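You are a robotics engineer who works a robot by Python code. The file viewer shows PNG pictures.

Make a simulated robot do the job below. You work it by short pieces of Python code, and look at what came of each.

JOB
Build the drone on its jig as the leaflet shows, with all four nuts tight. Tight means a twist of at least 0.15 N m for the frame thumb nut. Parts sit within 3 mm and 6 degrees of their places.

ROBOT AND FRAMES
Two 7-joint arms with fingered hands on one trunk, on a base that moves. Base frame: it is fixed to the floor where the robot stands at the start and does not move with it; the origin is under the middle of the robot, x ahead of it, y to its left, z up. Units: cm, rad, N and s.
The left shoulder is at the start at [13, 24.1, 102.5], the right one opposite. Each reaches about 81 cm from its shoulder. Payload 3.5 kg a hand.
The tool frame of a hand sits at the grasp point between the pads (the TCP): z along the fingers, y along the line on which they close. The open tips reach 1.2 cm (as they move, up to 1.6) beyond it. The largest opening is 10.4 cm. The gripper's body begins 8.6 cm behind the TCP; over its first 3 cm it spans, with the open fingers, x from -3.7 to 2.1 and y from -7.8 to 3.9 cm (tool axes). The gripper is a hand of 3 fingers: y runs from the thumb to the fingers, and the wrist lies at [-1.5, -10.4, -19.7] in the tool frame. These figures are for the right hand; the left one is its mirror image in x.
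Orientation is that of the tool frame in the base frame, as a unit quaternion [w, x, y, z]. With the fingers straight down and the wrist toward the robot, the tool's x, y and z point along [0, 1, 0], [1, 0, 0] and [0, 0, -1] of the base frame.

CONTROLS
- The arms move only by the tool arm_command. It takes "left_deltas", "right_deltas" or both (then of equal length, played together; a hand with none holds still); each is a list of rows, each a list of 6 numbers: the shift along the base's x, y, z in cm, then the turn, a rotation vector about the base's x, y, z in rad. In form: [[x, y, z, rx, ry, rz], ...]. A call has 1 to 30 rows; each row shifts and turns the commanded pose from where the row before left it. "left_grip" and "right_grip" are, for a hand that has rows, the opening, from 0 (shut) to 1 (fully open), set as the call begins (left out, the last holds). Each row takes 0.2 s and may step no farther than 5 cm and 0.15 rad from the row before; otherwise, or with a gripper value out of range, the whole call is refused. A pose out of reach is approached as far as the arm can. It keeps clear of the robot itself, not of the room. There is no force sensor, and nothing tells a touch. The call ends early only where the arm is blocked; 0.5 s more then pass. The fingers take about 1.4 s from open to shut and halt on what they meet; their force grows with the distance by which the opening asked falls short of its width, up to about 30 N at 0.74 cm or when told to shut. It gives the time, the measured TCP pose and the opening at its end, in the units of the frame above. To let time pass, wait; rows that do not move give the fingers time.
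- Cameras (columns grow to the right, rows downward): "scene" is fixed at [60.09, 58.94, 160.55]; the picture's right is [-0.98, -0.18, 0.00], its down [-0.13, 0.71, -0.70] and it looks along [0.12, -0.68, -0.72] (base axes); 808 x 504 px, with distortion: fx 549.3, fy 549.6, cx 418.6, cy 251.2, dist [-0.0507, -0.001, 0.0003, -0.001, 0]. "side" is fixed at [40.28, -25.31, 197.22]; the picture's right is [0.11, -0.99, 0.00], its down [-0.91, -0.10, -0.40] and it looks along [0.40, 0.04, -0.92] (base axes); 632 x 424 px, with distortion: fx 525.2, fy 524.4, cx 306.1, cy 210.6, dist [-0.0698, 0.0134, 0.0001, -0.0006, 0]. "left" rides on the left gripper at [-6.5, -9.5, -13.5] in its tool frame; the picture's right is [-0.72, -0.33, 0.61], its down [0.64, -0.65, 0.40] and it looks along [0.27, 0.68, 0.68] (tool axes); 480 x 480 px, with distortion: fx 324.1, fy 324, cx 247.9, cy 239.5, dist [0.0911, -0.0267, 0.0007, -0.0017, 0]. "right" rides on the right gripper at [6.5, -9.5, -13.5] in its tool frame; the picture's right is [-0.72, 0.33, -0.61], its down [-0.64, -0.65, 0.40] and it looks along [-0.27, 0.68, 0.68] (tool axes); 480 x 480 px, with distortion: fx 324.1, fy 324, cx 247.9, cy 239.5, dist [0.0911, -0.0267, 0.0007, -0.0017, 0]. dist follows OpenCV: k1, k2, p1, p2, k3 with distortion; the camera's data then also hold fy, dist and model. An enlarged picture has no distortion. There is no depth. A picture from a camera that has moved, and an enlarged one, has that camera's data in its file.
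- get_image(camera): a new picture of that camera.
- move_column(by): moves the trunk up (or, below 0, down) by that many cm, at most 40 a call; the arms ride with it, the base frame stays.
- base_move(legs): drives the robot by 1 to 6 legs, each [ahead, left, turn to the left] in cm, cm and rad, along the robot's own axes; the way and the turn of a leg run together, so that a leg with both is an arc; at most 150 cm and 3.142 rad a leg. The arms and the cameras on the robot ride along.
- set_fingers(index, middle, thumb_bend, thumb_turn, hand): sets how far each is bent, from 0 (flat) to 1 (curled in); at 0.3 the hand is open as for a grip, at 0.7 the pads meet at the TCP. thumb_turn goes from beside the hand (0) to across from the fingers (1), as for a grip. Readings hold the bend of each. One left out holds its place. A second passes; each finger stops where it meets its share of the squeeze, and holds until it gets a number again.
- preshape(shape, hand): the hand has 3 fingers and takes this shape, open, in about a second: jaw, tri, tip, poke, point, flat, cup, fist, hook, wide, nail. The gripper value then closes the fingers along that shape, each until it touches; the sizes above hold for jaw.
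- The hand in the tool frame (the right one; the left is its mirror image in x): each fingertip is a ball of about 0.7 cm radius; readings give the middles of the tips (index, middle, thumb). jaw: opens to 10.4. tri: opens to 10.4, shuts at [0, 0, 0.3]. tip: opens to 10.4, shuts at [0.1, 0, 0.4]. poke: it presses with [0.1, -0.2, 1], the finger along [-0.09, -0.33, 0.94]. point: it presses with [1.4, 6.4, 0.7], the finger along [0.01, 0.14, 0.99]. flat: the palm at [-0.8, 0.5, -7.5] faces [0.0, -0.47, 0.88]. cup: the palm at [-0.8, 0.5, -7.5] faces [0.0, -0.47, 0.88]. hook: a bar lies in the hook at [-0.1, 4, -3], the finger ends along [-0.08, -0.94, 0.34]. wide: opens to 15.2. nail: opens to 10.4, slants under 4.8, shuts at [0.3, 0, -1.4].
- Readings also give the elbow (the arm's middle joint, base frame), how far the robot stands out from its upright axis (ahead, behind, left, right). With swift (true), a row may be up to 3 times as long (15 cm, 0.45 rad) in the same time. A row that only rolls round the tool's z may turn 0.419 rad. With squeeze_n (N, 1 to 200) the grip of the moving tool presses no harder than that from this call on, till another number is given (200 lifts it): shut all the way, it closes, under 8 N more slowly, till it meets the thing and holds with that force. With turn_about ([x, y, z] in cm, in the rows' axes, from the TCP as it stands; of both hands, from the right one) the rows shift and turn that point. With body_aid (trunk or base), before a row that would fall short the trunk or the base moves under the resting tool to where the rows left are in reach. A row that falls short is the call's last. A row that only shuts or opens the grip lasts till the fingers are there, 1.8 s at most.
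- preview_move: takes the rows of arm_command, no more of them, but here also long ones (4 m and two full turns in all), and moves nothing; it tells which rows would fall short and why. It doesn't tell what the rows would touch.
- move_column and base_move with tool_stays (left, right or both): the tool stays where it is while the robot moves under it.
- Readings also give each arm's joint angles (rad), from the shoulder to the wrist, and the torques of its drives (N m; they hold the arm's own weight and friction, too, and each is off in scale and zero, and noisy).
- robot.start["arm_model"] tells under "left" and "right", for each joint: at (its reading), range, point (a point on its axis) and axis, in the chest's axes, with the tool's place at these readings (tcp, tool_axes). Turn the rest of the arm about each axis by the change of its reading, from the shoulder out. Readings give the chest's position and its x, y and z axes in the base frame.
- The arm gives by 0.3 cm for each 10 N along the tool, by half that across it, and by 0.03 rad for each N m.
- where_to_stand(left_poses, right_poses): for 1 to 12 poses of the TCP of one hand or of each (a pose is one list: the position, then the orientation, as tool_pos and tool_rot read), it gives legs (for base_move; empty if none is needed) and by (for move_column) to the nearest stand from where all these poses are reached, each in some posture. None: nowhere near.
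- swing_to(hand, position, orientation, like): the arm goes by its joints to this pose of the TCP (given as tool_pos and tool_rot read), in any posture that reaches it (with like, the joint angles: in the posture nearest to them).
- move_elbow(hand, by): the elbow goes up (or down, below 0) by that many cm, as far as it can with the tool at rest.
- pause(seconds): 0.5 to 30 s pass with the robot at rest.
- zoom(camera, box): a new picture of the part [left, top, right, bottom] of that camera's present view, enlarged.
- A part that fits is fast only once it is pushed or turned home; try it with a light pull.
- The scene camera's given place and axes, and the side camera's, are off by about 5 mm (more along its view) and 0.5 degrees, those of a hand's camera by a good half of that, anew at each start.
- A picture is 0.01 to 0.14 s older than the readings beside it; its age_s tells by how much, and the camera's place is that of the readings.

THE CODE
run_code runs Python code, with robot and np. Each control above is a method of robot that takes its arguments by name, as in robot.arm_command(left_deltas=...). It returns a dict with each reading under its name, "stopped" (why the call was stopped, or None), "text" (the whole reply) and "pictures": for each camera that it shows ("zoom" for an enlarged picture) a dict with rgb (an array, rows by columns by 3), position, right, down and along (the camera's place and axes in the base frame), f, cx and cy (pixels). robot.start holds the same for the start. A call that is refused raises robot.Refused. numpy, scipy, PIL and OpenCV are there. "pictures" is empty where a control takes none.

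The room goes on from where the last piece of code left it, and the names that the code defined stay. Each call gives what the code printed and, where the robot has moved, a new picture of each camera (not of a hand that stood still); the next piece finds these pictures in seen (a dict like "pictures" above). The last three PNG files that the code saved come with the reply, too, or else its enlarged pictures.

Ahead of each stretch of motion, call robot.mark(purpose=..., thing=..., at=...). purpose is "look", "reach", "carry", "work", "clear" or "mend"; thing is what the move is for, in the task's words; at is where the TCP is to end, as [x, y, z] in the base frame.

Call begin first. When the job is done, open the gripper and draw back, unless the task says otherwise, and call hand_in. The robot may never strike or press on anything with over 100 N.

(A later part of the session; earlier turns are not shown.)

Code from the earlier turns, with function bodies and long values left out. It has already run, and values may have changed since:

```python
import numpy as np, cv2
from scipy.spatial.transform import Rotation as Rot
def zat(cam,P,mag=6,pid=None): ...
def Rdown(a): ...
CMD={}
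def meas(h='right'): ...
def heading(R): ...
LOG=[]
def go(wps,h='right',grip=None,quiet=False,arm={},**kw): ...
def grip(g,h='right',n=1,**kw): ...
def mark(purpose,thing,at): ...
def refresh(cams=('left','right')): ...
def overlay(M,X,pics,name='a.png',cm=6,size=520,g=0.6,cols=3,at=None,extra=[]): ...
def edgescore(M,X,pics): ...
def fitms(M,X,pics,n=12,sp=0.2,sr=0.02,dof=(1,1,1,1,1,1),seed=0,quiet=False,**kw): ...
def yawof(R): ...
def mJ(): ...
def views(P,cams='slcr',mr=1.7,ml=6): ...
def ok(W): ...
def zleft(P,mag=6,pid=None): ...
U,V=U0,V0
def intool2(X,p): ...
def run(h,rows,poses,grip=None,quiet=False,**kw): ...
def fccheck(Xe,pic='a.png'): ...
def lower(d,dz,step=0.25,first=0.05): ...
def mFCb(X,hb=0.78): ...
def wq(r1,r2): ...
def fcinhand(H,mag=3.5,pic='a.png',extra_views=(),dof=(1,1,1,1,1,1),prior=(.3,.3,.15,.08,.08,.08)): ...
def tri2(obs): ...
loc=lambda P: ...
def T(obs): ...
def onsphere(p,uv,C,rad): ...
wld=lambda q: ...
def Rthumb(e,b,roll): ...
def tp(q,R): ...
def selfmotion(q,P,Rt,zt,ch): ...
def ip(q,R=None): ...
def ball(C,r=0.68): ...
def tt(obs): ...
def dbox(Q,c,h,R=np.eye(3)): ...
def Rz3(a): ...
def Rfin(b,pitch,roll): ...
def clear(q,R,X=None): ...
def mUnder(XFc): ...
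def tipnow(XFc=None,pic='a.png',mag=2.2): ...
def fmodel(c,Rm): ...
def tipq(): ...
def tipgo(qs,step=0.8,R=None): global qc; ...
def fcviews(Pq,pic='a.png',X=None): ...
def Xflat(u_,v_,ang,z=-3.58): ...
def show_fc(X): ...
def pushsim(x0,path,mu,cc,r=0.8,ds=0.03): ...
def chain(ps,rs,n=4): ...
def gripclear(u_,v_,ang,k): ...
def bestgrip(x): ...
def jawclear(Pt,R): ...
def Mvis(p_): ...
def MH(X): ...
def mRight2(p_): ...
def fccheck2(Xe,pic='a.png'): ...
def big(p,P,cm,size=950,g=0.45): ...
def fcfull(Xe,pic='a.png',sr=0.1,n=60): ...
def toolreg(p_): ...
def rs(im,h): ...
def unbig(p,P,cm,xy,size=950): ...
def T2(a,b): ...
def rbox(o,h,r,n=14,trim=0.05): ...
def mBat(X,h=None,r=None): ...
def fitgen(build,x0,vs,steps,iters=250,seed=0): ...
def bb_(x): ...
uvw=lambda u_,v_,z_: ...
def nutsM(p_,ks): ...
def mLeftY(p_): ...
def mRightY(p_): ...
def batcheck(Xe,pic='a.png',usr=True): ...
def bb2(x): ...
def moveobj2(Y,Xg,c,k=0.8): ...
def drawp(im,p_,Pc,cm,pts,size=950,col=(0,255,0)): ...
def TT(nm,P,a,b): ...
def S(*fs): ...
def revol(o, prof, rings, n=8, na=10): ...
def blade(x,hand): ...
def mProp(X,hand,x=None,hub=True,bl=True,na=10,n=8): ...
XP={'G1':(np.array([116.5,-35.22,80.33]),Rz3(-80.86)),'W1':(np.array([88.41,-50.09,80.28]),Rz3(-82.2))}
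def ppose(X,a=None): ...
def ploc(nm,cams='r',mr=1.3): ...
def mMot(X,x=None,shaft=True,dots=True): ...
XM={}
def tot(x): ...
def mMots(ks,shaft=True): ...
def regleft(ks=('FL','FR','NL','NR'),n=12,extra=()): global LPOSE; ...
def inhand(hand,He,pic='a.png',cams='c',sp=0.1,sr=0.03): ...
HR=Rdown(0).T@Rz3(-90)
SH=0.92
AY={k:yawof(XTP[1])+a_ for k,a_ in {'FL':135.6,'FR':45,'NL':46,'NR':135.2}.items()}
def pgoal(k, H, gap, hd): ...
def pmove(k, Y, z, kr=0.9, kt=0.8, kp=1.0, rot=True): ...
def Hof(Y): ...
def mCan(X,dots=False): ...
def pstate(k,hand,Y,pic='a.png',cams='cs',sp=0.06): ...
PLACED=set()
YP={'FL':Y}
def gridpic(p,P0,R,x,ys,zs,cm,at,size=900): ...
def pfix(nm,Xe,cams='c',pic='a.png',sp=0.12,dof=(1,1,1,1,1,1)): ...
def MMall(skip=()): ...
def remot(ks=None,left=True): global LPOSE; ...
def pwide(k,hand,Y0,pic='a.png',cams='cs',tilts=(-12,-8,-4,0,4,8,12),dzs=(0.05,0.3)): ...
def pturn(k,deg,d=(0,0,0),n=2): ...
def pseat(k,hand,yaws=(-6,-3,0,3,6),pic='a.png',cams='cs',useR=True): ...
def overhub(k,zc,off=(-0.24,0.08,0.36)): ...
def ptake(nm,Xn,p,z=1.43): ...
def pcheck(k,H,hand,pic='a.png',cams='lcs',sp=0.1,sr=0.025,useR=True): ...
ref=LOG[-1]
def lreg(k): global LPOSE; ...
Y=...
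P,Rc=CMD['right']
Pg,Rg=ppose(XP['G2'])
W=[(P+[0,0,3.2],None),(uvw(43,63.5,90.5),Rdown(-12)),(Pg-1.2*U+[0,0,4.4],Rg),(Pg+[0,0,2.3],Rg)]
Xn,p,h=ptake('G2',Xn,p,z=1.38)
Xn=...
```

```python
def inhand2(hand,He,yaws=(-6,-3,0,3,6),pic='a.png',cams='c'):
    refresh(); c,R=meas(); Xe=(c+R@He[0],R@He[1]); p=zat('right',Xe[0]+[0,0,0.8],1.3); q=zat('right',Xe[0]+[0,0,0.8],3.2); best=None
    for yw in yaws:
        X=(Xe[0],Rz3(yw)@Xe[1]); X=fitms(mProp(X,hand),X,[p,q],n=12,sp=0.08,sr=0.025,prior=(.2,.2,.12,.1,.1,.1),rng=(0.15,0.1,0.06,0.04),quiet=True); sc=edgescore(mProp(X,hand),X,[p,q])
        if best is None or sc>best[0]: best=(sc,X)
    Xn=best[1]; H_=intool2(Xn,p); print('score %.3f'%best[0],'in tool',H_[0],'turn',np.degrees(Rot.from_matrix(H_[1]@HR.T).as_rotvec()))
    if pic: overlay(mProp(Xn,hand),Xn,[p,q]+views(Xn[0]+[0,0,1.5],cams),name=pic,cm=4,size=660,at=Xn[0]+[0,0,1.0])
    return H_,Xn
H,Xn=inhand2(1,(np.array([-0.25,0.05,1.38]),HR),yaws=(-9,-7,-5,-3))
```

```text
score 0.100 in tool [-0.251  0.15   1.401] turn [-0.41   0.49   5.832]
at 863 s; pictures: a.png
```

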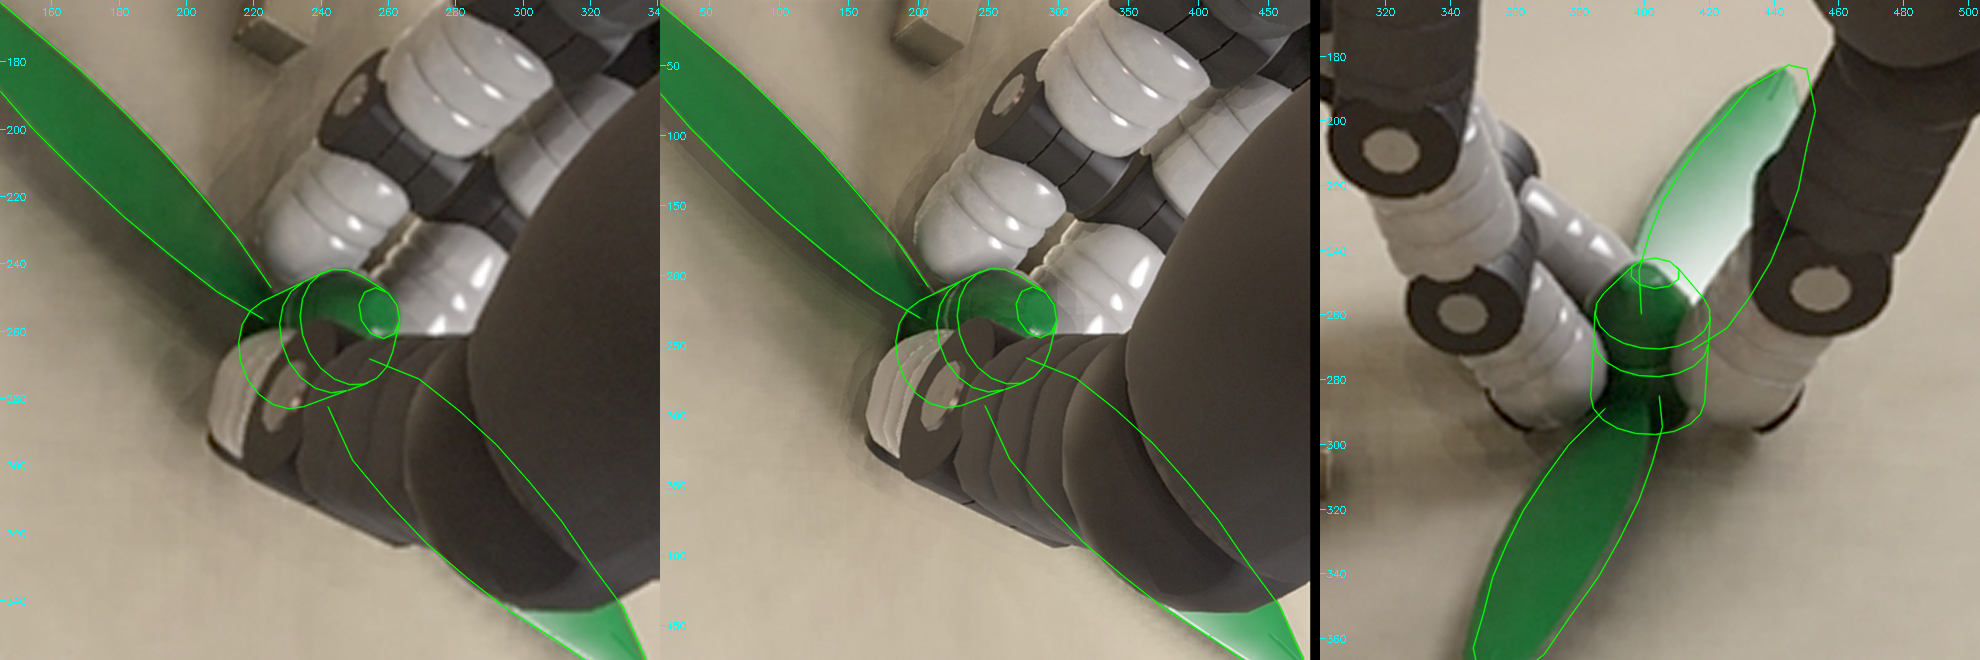

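```python
P,Rc=CMD['right']; mark('carry','green propeller',XM['NL'][0]+[0,0,1.5])
Pt,Rt=pgoal('NL',H,0.4,54); print(Pt,heading(Rt),Rt[:,2])
W=[(P+[0,0,4.5],None),(uvw(42,63.5,92.2),Rdown(14)),(uvw(22,62,92.5),Rdown(48)),(Pt+1.5*U+[0,0,2.0],Rt),(Pt,Rt)]
if ok(W): go(W,blend=3.0)
ref=LOG[-1]; lreg('NL')
H,Xn=inhand2(1,H,yaws=(-4,-2,0,2,4),pic=None)
Y,v,B=pcheck('NL',H,1); H=Hof(Y); print(H[0])
```

```text
[61.146 -0.482 89.153] 59.775735734853754 [ 0.003 -0.011 -1.   ]
15 rows: every row is in reach
elbow min z 97 max u 64 end [ 59. -37. 103.] min margins [0.52 0.61 0.58 0.27 1.48 0.57 2.15] q end [ 1.84  0.84 -1.32  2.05  1.24 -1.3   0.72]
t 866.1 right [61.13 -0.25 89.23] a 60.0 z [ 0.001 -0.011 -1.   ] w 0.73 | meas-cmd [-0.016  0.232  0.077] [-0.035  2.011  3.561] | elbow [57.2, -37.63, 112.43] q [2.374, 0.812, -1.946, 2.042, 1.407, -0.937, 0.815] 
reg left [-0.03  -0.049  0.049] [-0.174 -0.646 -1.072] score 0.042
score 0.119 in tool [-0.261  0.107  1.41 ] turn [0.152 0.565 5.151]
reg left [-0.012  0.003  0.008] [-0.106 -0.164 -0.341] score 0.046
reg right [-0.055 -0.095  0.188] [-1.429  2.471  1.38 ] score 0.134
fit [61.521 -0.28  87.773] yaw -34.77 z [0.015 0.014 1.   ] inl [(91, 107), (75, 90), (84, 106), (115, 130), (103, 115)] sd [0.006 0.006 0.006 0.006 0.004 0.001]
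hub bottom - can top [-0.072  0.263  1.44 ] tilt [0.833 0.778] yaw err 1.286530414408091
[-0.19   0.149  1.357]
at 866 s; pictures: scene, right, side, a.png
```

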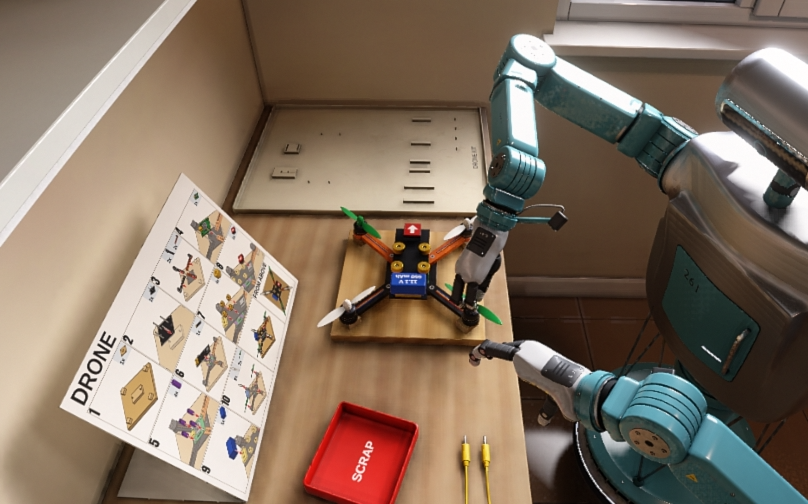

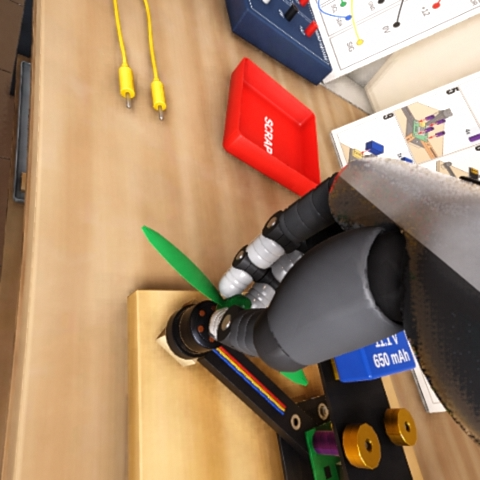

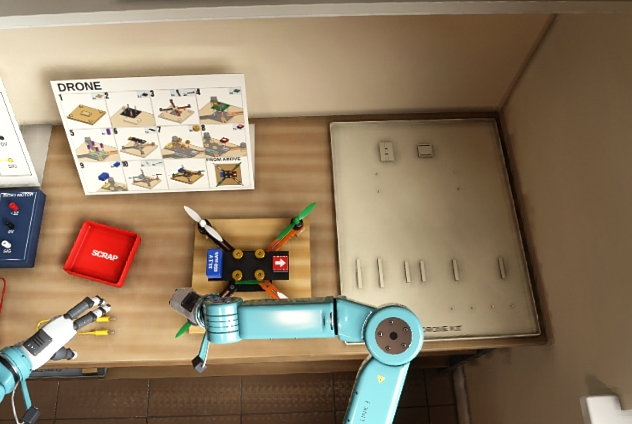

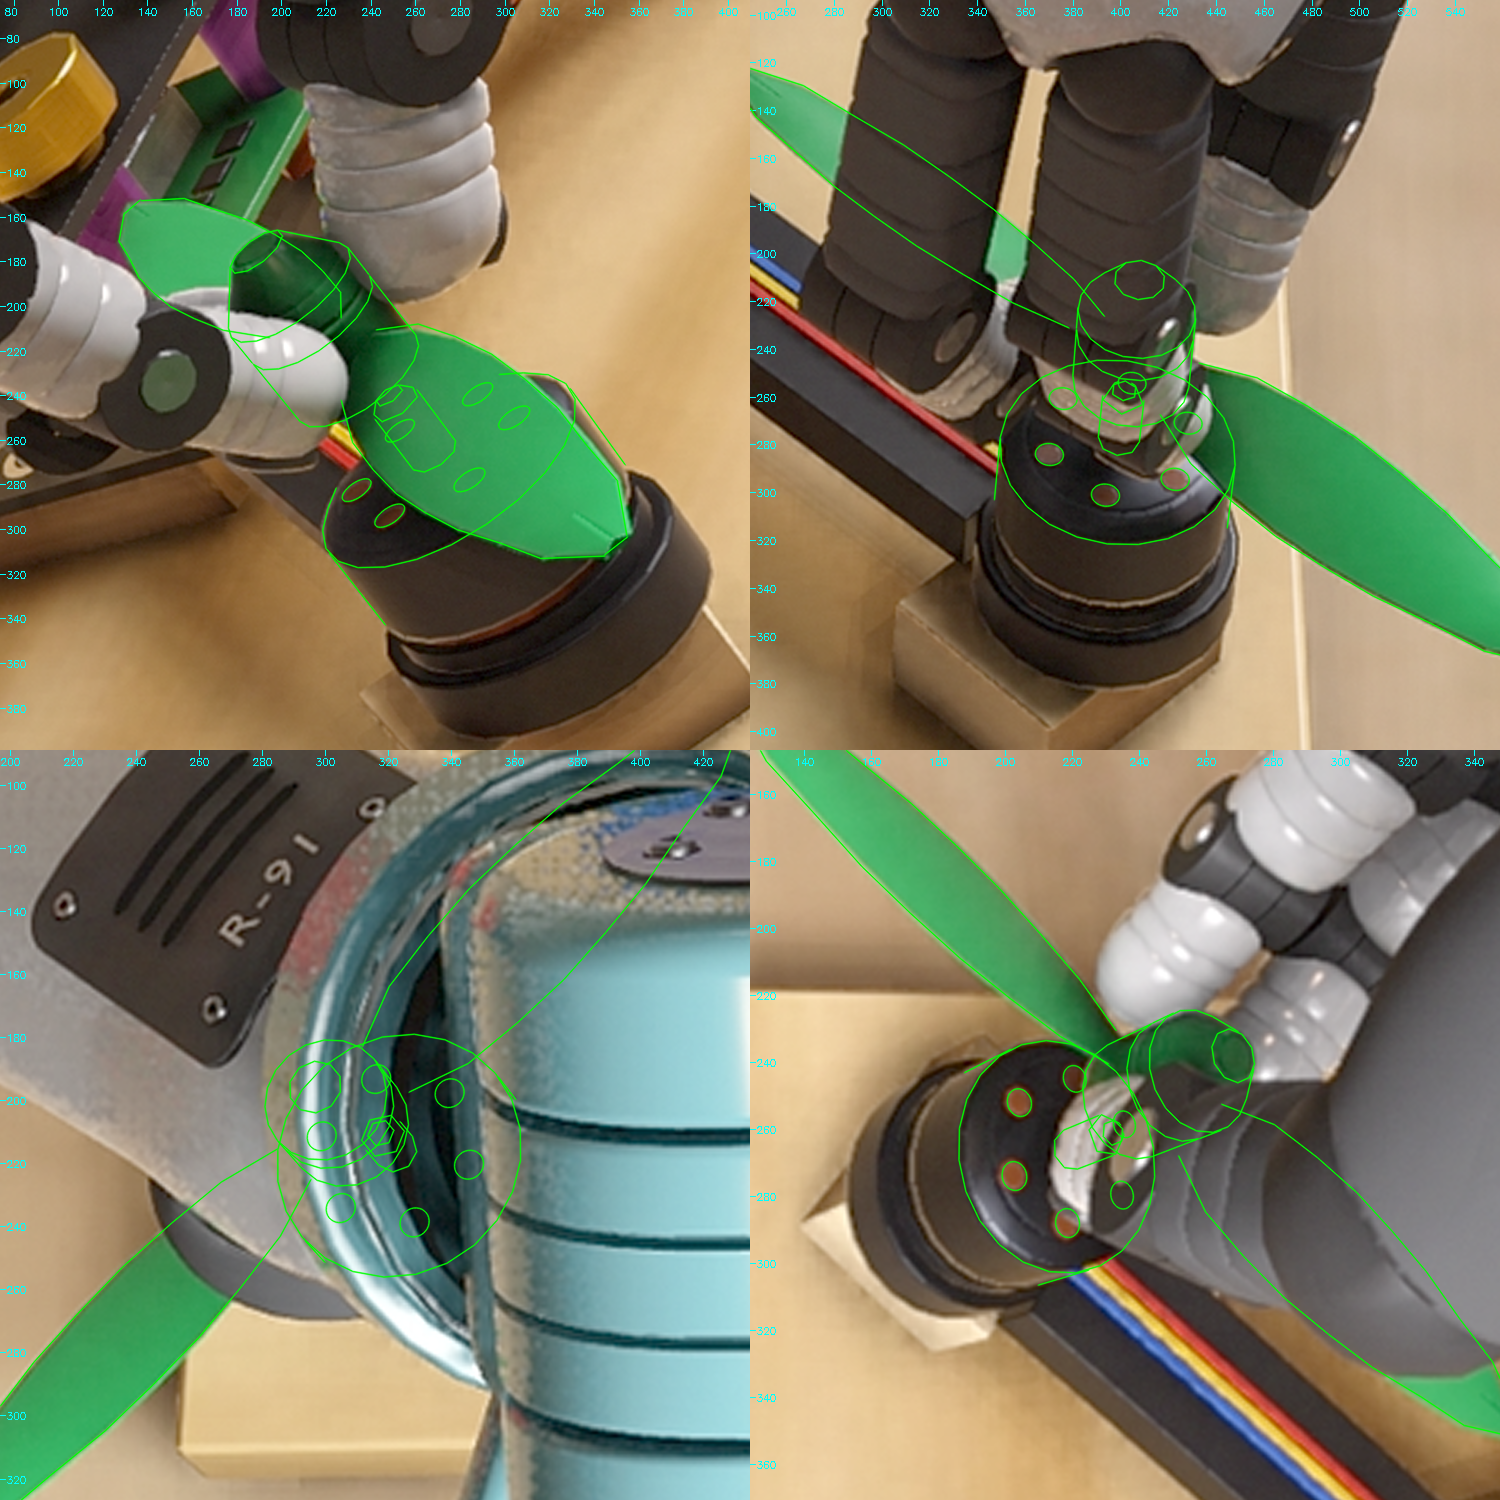

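```python
go([pmove('NL',Y,SH+0.13,kr=0.5,kp=0.9)],step=0.5,rstep=0.04); ref=LOG[-1]; lreg('NL')
Y,v,B=pcheck('NL',H,1,sp=0.08); H=Hof(Y); print(H[0])
```

```text
t 867.0 right [61.16 -0.67 88.64] a 59.2 z [ 0.018  0.003 -1.   ] w 0.73 | meas-cmd [-0.034  0.061 -0.119] [ 3.35  -2.731  0.345] | elbow [57.52, -38.24, 112.17] q [2.368, 0.831, -1.955, 2.073, 1.351, -0.932, 0.859] 
reg left [ 0.006  0.011 -0.007] [-0.654 -1.357  1.396] score 0.043
reg left [-0.009 -0.002  0.   ] [-0.183  0.124 -0.558] score 0.047
reg right [-0.099  0.059  0.069] [ 1.036 -0.557  0.501] score 0.119
fit [61.67  -0.615 87.309] yaw -35.60 z [0.001 0.002 1.   ] inl [(90, 105), (72, 85), (81, 99), (119, 131), (103, 115)] sd [0.006 0.006 0.007 0.006 0.004 0.001]
hub bottom - can top [ 0.078 -0.072  0.976] tilt [0.065 0.106] yaw err 0.4524864395096557
[-0.239  0.26   1.237]
at 867 s; pictures: scene, right, side, a.png
```

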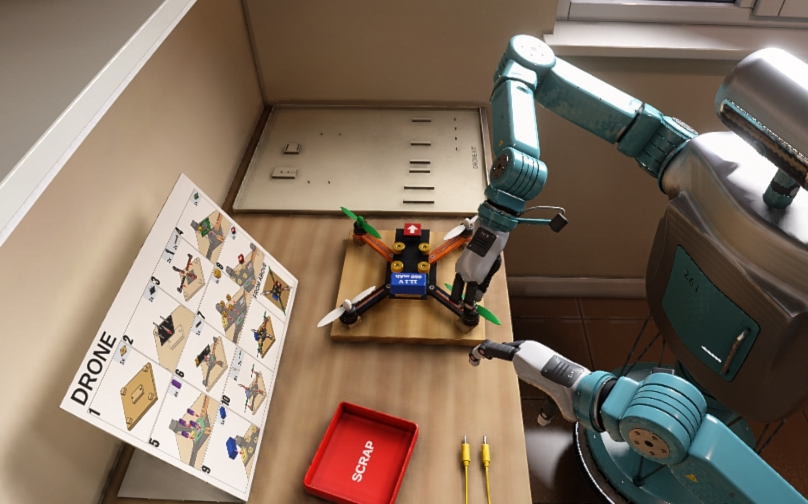

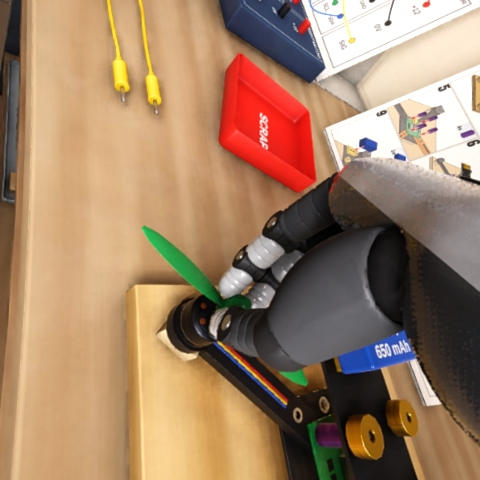

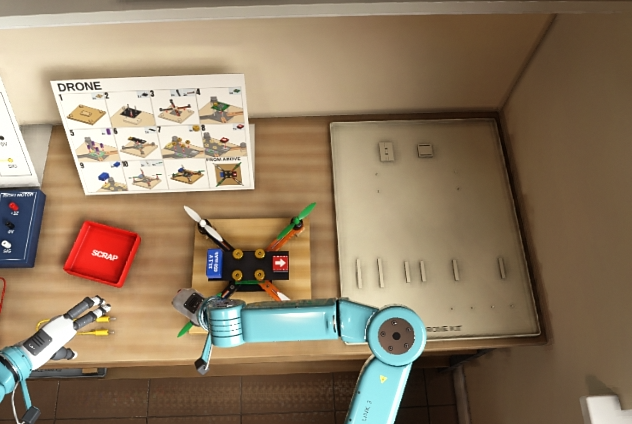

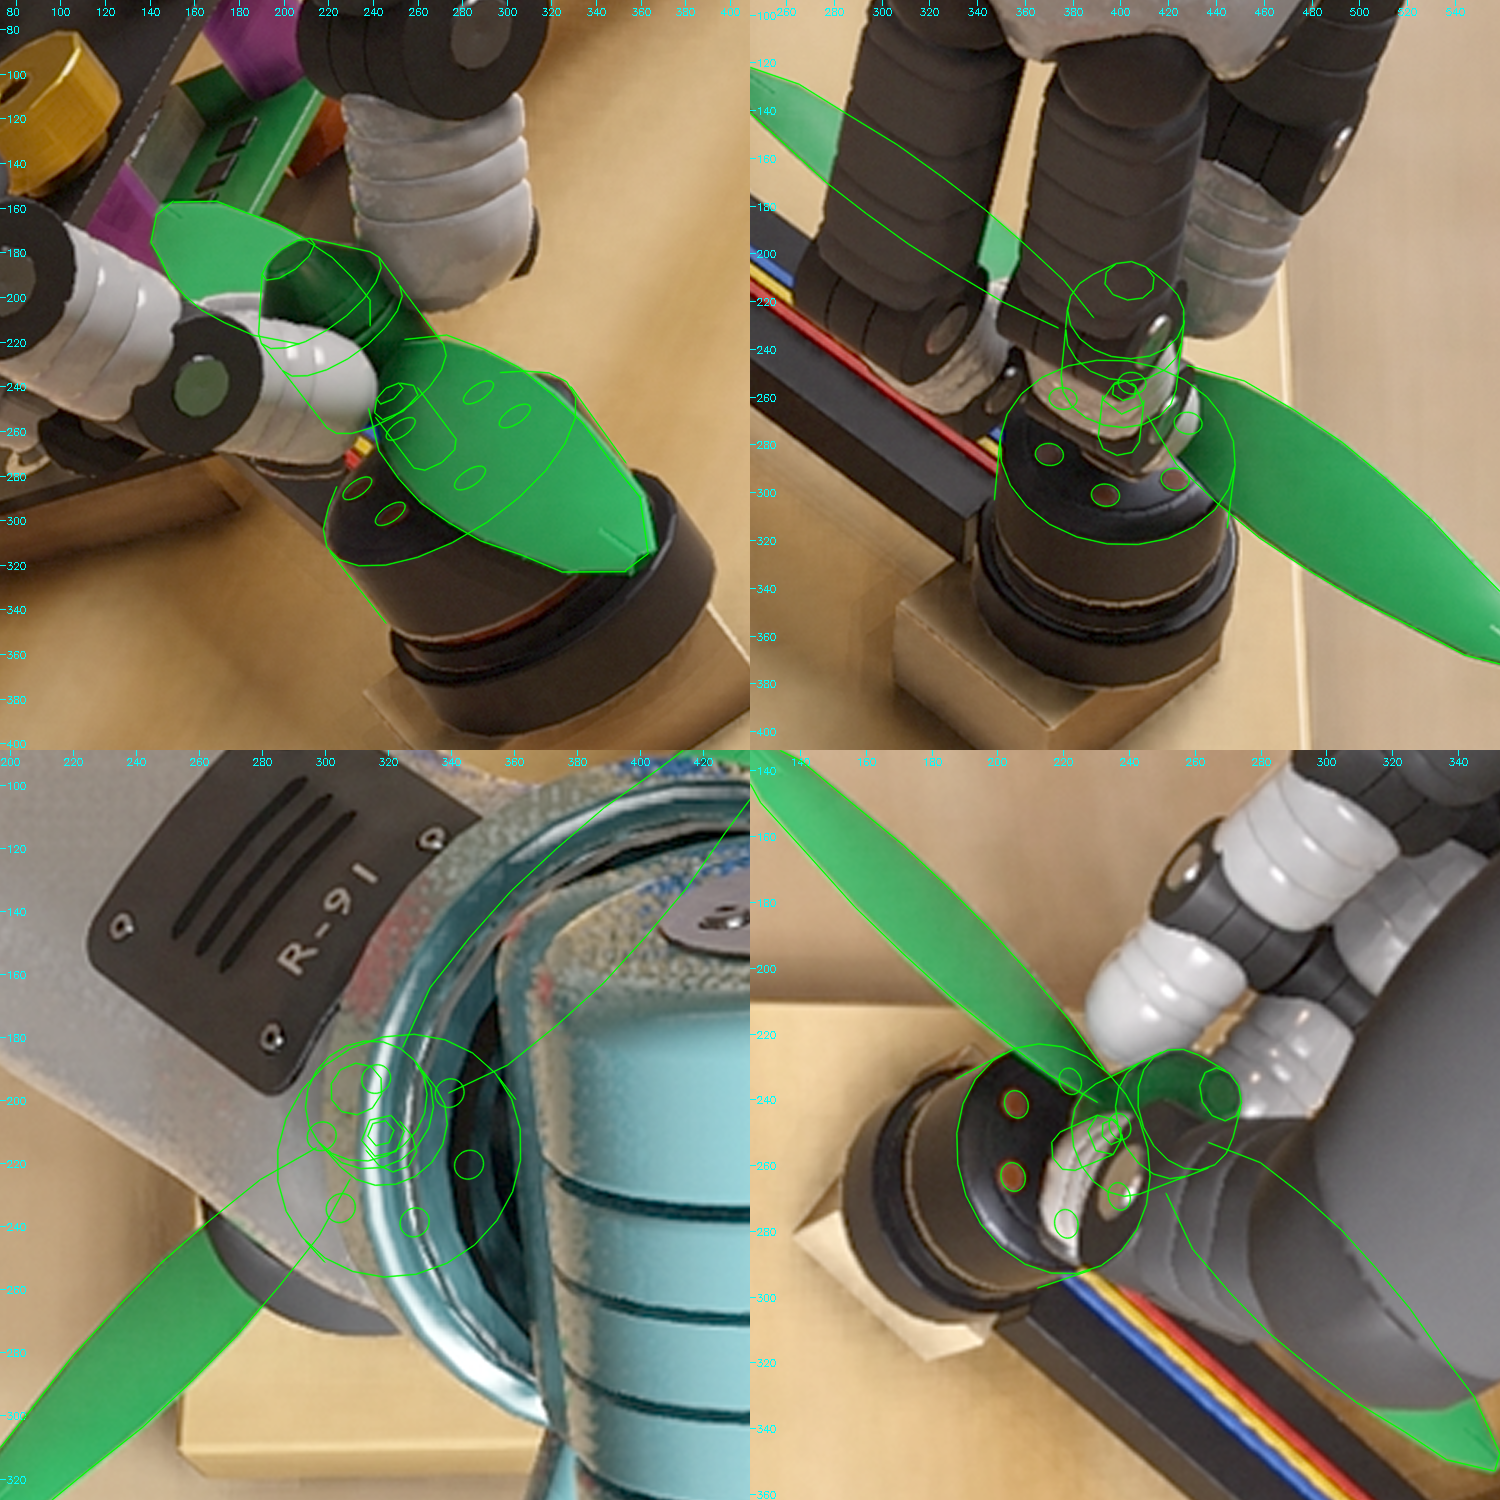

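```python
mark('work','green propeller',CMD['right'][0]-[0,0,1.2])
lower((-0.06,0.05),1.05,step=0.3,first=0.02)
print(wq(LOG[-1],ref))
lreg('NL'); Y=pseat('NL',1,yaws=(-6,-3,0,3,6),cams='c')
```

```text
t 868.5 right [61.27 -0.53 87.81] a 59.3 z [ 0.017  0.002 -1.   ] w 0.74 | meas-cmd [0.136 0.151 0.101] [ 1.409 -2.203  2.26 ] | elbow [57.73, -38.14, 111.75] q [2.346, 0.831, -1.96, 2.08, 1.319, -0.923, 0.876] 
t 868.5 force on hand (tool) [ 0.7 -0.3 -0.7] Tz 0.11 +- 0.08 res [ 0.3 -1.4  0.1 -0.2  0.  -0.5  0. ] dtau [-0.06 -0.46 -0.31 -0.39 -0.08 -0.28  0.04] tips [[0.62, 0.97, 0.36], [-1.14, 0.96, 0.44], [0.06, -1.08, 0.34]]
reg left [0.025 0.022 0.001] [-1.017 -2.296  1.528] score 0.041
reg left [-0.041 -0.007  0.009] [-4.17  -8.884  4.689] score 0.048
score 0.115 motor moved [-0.007 -0.147 -0.203] hub - can [0.063 0.032 0.274] tilt along/across arm [ 2.949 -1.34 ] yaw err 0.1 in hand [-0.218  0.037  1.31 ]
at 868 s; pictures: scene, right, side, a.png
```

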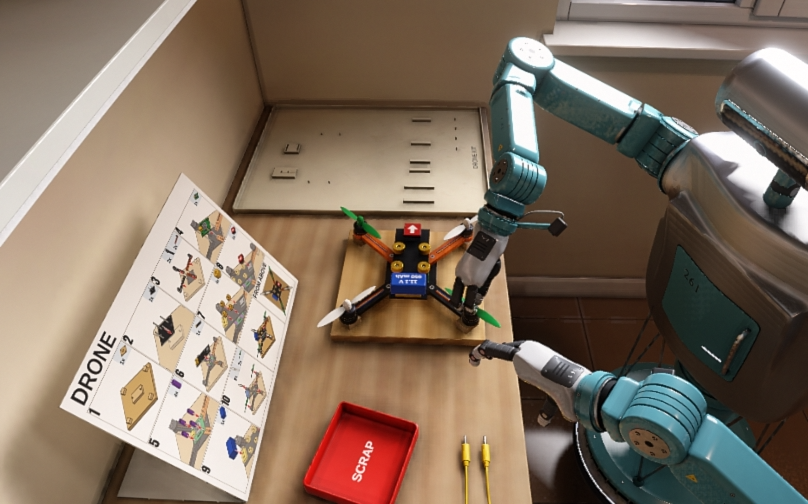

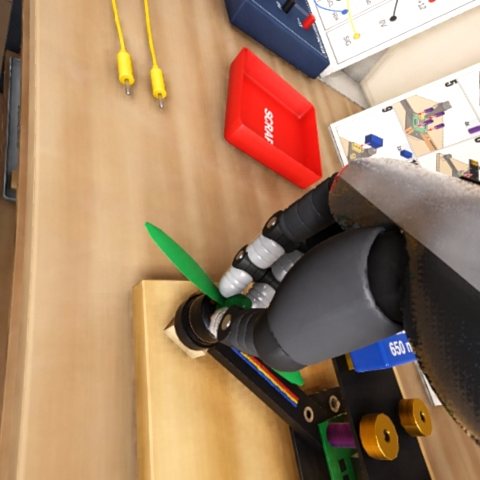

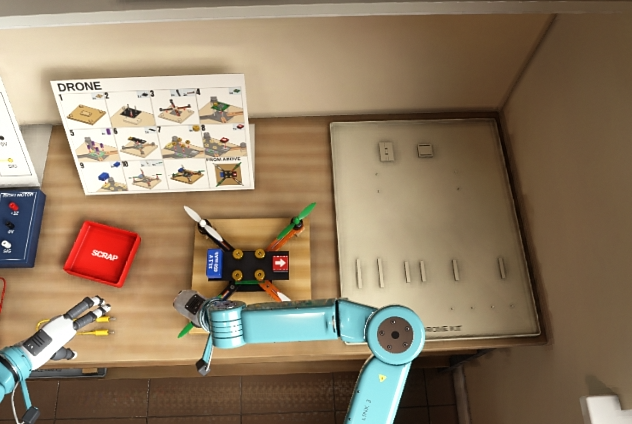

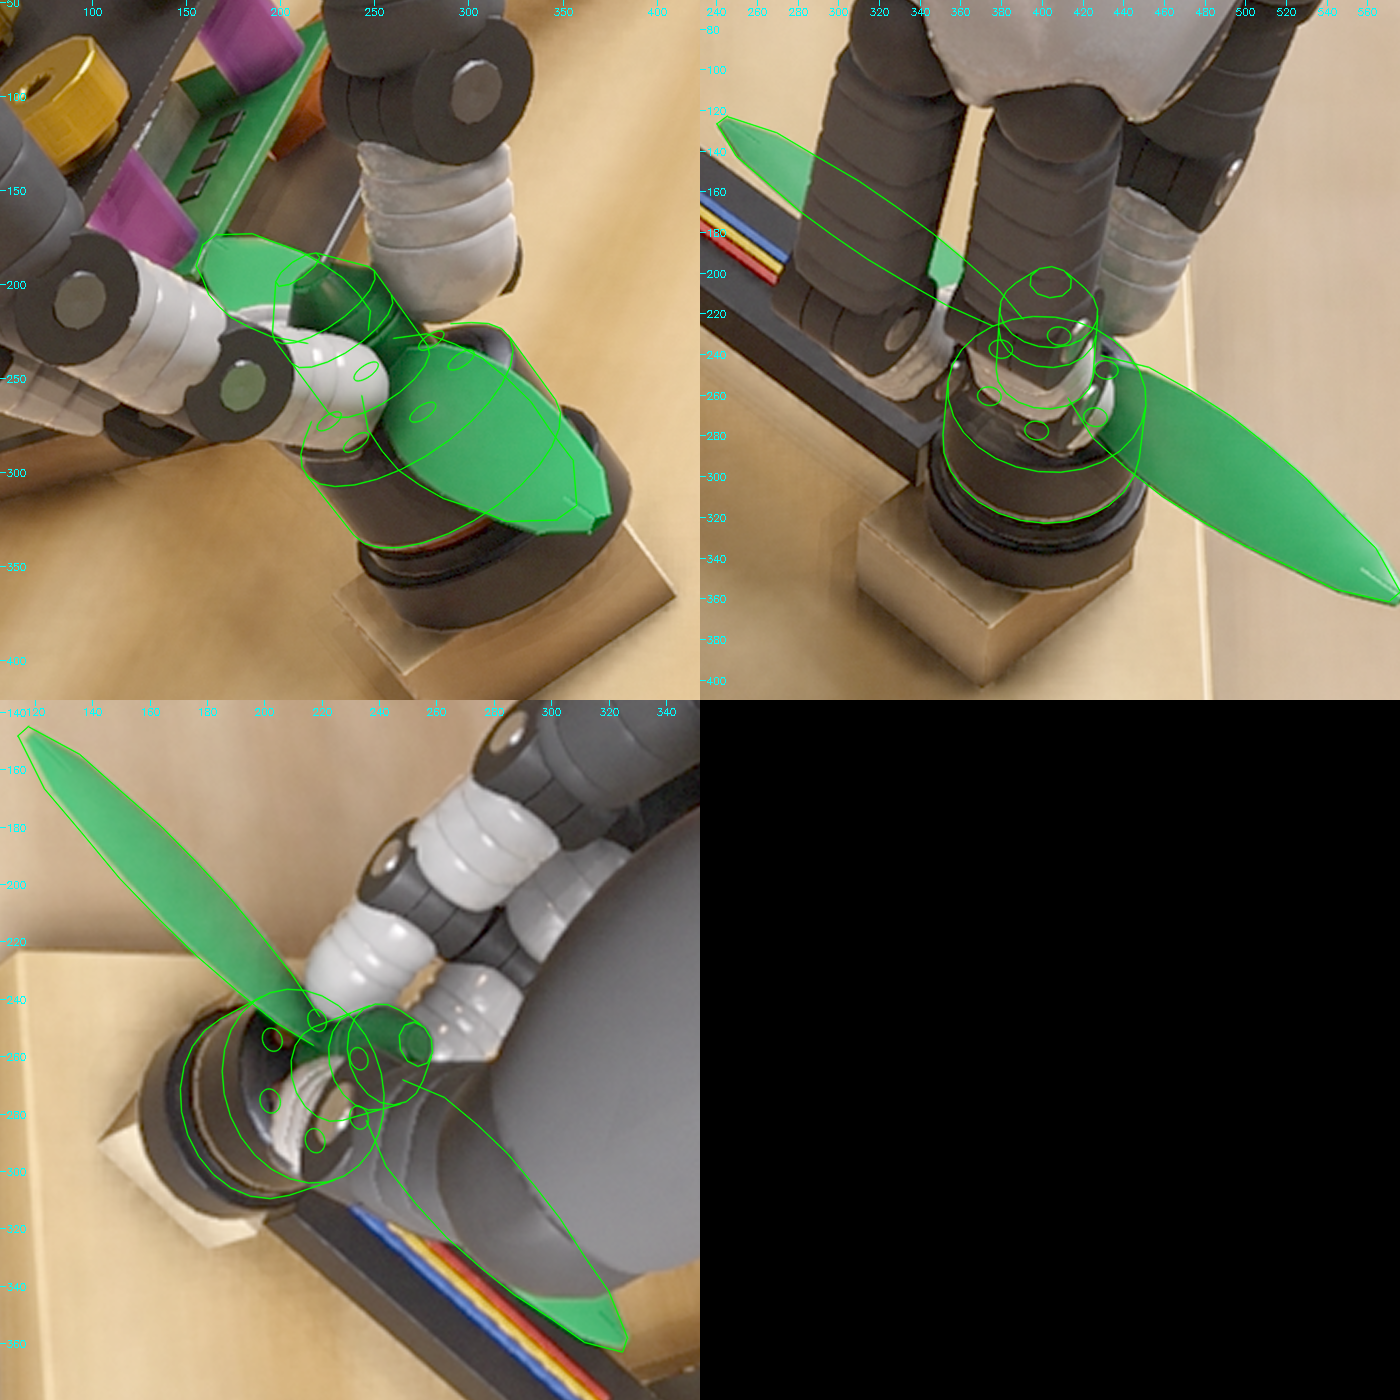

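```python
def pseat2(k,hand,yaws=(-4,0,4),pic='a.png',cams='cs'):
    lreg(k); C=XM[k][0]; a_=zleft(C+[0,0,0.8],4); lb=zleft(C,1.5); vs=[a_,lb]+views(C,cams); best=None
    for yw in yaws:
        for dz in (0.02,0.25):
            Xe=(C+[0,0,dz],Rz3(AY[k]+yw))
            Y=fitms(mProp(Xe,hand),Xe,vs,n=8,sp=0.06,sr=0.02,prior=(.3,.3,.3,.1,.1,.1),rng=(0.2,0.12,0.06,0.04),quiet=True); sc=edgescore(mProp(Y,hand),Y,vs)
            if best is None or sc>best[0]: best=(sc,Y)
    Y=fitms(mProp(best[1],hand),best[1],vs,n=16,sp=0.04,sr=0.015,prior=(.3,.3,.3,.1,.1,.1),rng=(0.12,0.06,0.04),quiet=True)
    Xc=fitms(mCan(XM[k],True),XM[k],[a_,vs[2]],dof=(1,1,1,0,0,0),n=8,sp=0.03,rng=(0.08,0.05,0.04),prior=(.06,.06,.06,1,1,1),quiet=True)
    t=Rz3(AY[k]).T@Y[1][:,2]
    print('score %.3f'%edgescore(mProp(Y,hand),Y,vs),'motor moved',Xc[0]-C,'hub - old can',Y[0]-C,'tilt along/across arm',np.degrees(t[:2]),'yaw err %.1f'%((yawof(Y[1])-AY[k]+90)%180-90),'in hand',Hof(Y)[0])
    if pic: overlay(mProp(Y,hand),Y,[a_,vs[2]],name=pic,cm=5,size=900,cols=2,at=C+[0,0,0.7],extra=[(mCan(Xc,True),Xc)],g=0.5)
    return Y
Y=pseat2('NL',1)
```

```text
reg left [-0.001  0.002 -0.   ] [-1.231 -1.793 -0.036] score 0.042
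score 0.120 motor moved [-0.008 -0.018 -0.041] hub - old can [-0.031 -0.038  0.106] tilt along/across arm [2.301 2.407] yaw err 0.6 in hand [-0.105  0.059  1.274]
at 868 s; pictures: a.png
```

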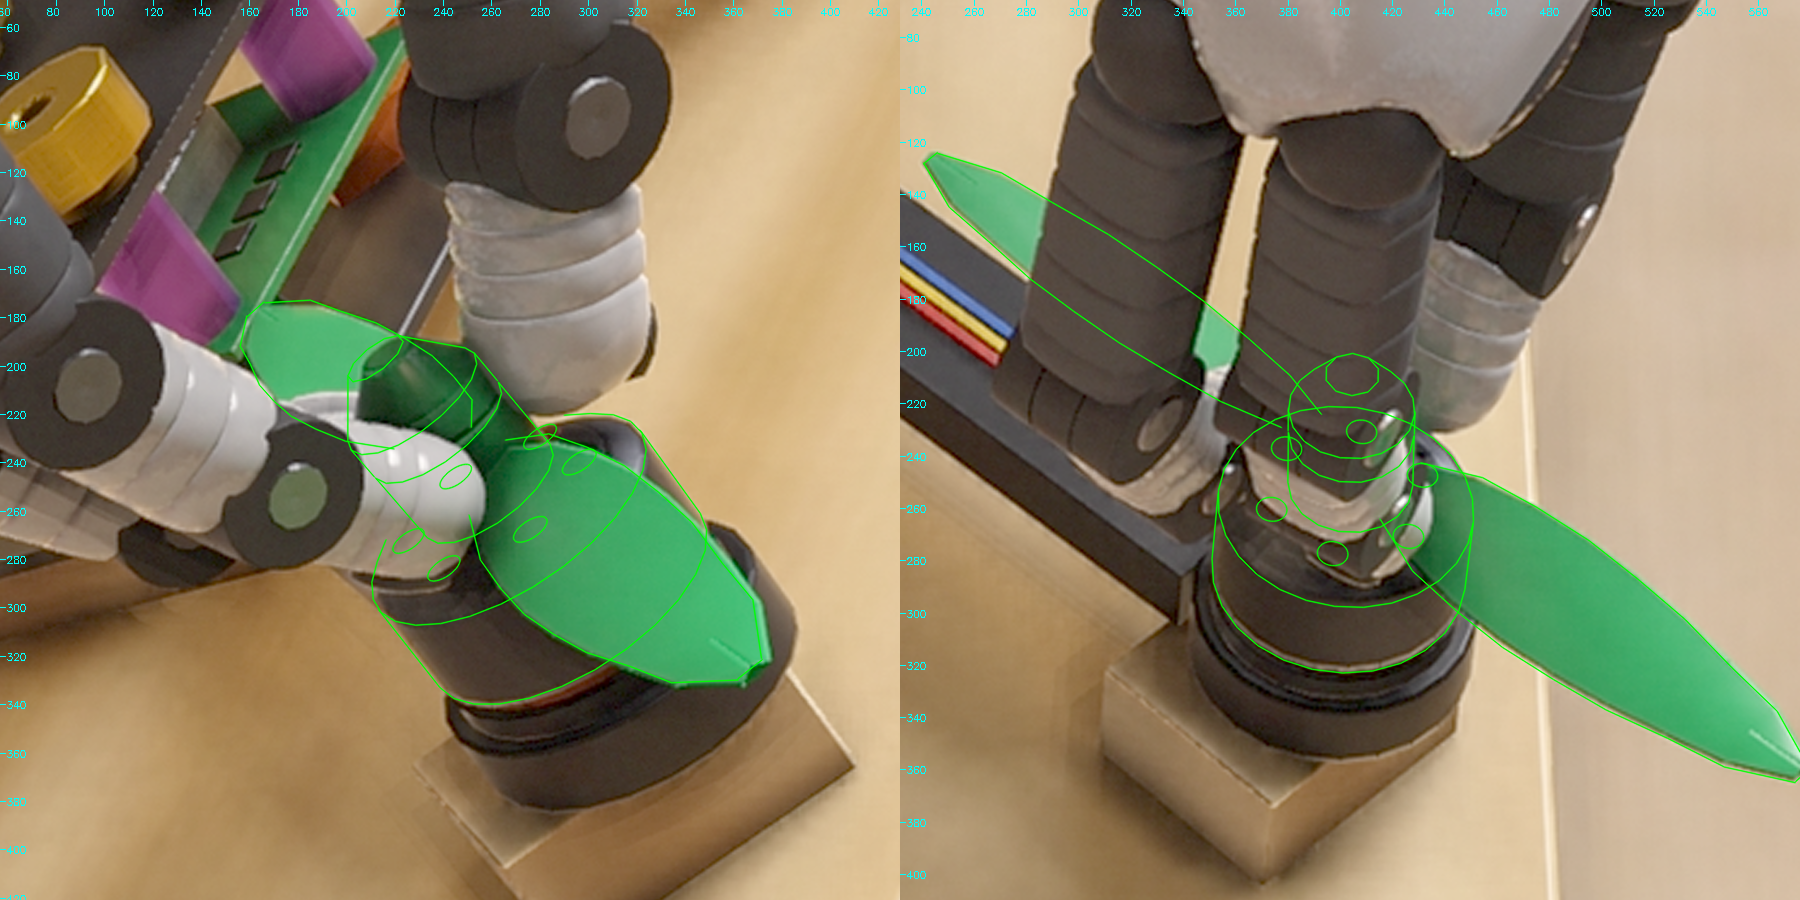

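```python
Rc=CMD['right'][1]; d=0.1*Rc[:,0]-0.06*Rc[:,1]
lower(d[:2],0.45,step=0.2,first=0.1)
print(wq(LOG[-1],ref))
Y=pseat2('NL',1)
```

```text
t 869.5 right [61.06 -0.62 87.57] a 59.2 z [ 0.02   0.005 -1.   ] w 0.76 | meas-cmd [0.043 0.061 0.311] [ 4.745 -5.191  0.356] | elbow [57.86, -37.95, 111.73] q [2.339, 0.831, -1.96, 2.086, 1.302, -0.922, 0.888] 
t 869.5 force on hand (tool) [-1.7  0.1 -5.3] Tz 0.11 +- 0.08 res [ 0.1 -1.2  0.2  0.7 -0.8 -0.6  0.2] dtau [-2.28 -1.25 -1.72  1.18  0.39 -0.29  0.07] tips [[0.61, 1.03, 0.29], [-1.14, 0.96, 0.44], [0.03, -1.01, 0.28]]
reg left [-0.006 -0.006 -0.004] [-1.621 -2.534 -1.959] score 0.040
score 0.120 motor moved [-0.053  0.002  0.046] hub - old can [-0.056 -0.009 -0.075] tilt along/across arm [-0.694  1.051] yaw err 0.1 in hand [-0.202  0.251  1.219]
at 869 s; pictures: scene, side, a.png
```

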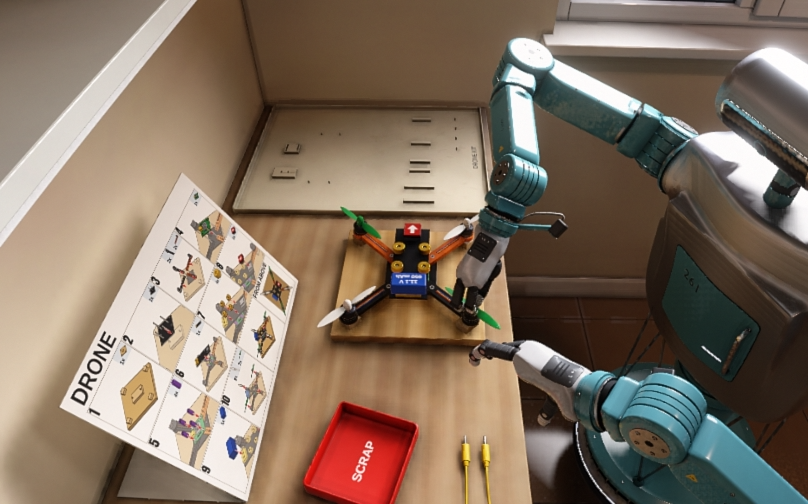

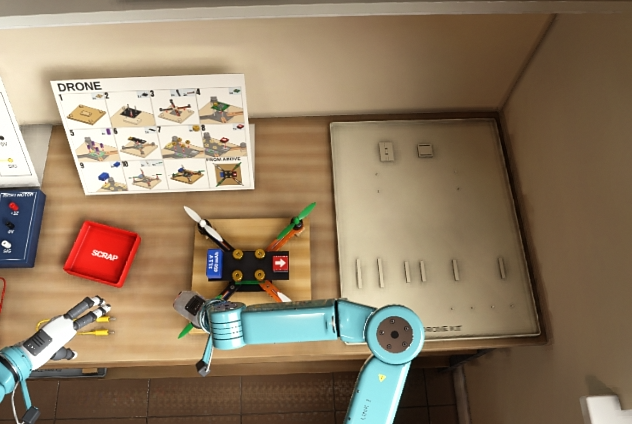

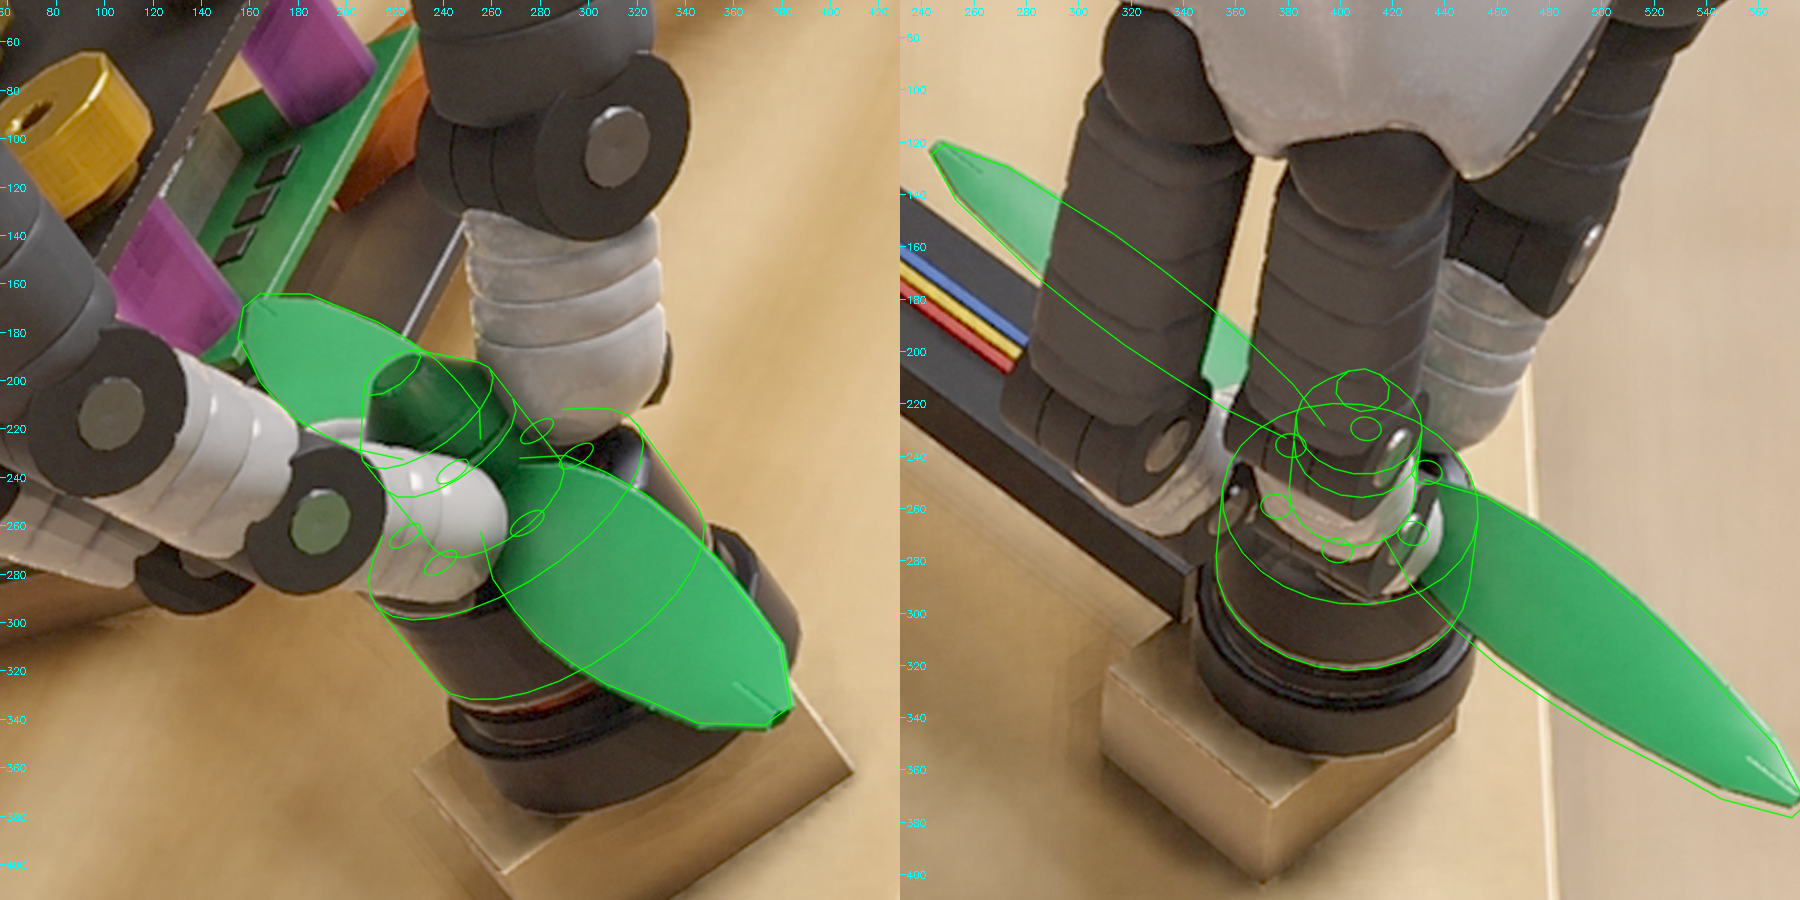

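```python
P,Rc=CMD['right']
run('right',[[0,0,0.38,0,0,0],[0,0,0.34,0,0,0]],[(P,Rc),(P+[0,0,0.38],Rc),(P+[0,0,0.72],Rc)])
print(wq(LOG[-1],ref))
Y=pseat2('NL',1)
```

```text
t 870.3 right [61.01 -0.55 87.95] a 59.2 z [ 0.016 -0.002 -1.   ] w 0.87 | meas-cmd [-0.007  0.131 -0.029] [-2.433 -1.134  0.303] | elbow [57.86, -38.05, 111.62] q [2.346, 0.829, -1.955, 2.087, 1.316, -0.932, 0.887] 
t 870.3 force on hand (tool) [-2.5  1.7  4.4] Tz 0.05 +- 0.08 res [ 0.6 -0.2 -0.5  0.2 -0.2  0.   0.1] dtau [ 1.74 -0.57  1.51  0.74  0.27  0.53  0.14] tips [[0.61, 1.03, 0.29], [-1.14, 1.19, 0.41], [0.0, -1.1, 0.3]]
reg left [ 0.069 -0.003 -0.027] [ 2.103  3.223 -2.364] score 0.041
score 0.116 motor moved [ 0.026 -0.057 -0.082] hub - old can [-0.135 -0.017  0.017] tilt along/across arm [-0.41   4.214] yaw err 0.4 in hand [-0.212  0.178  1.505]
at 870 s; pictures: scene, side, a.png
```

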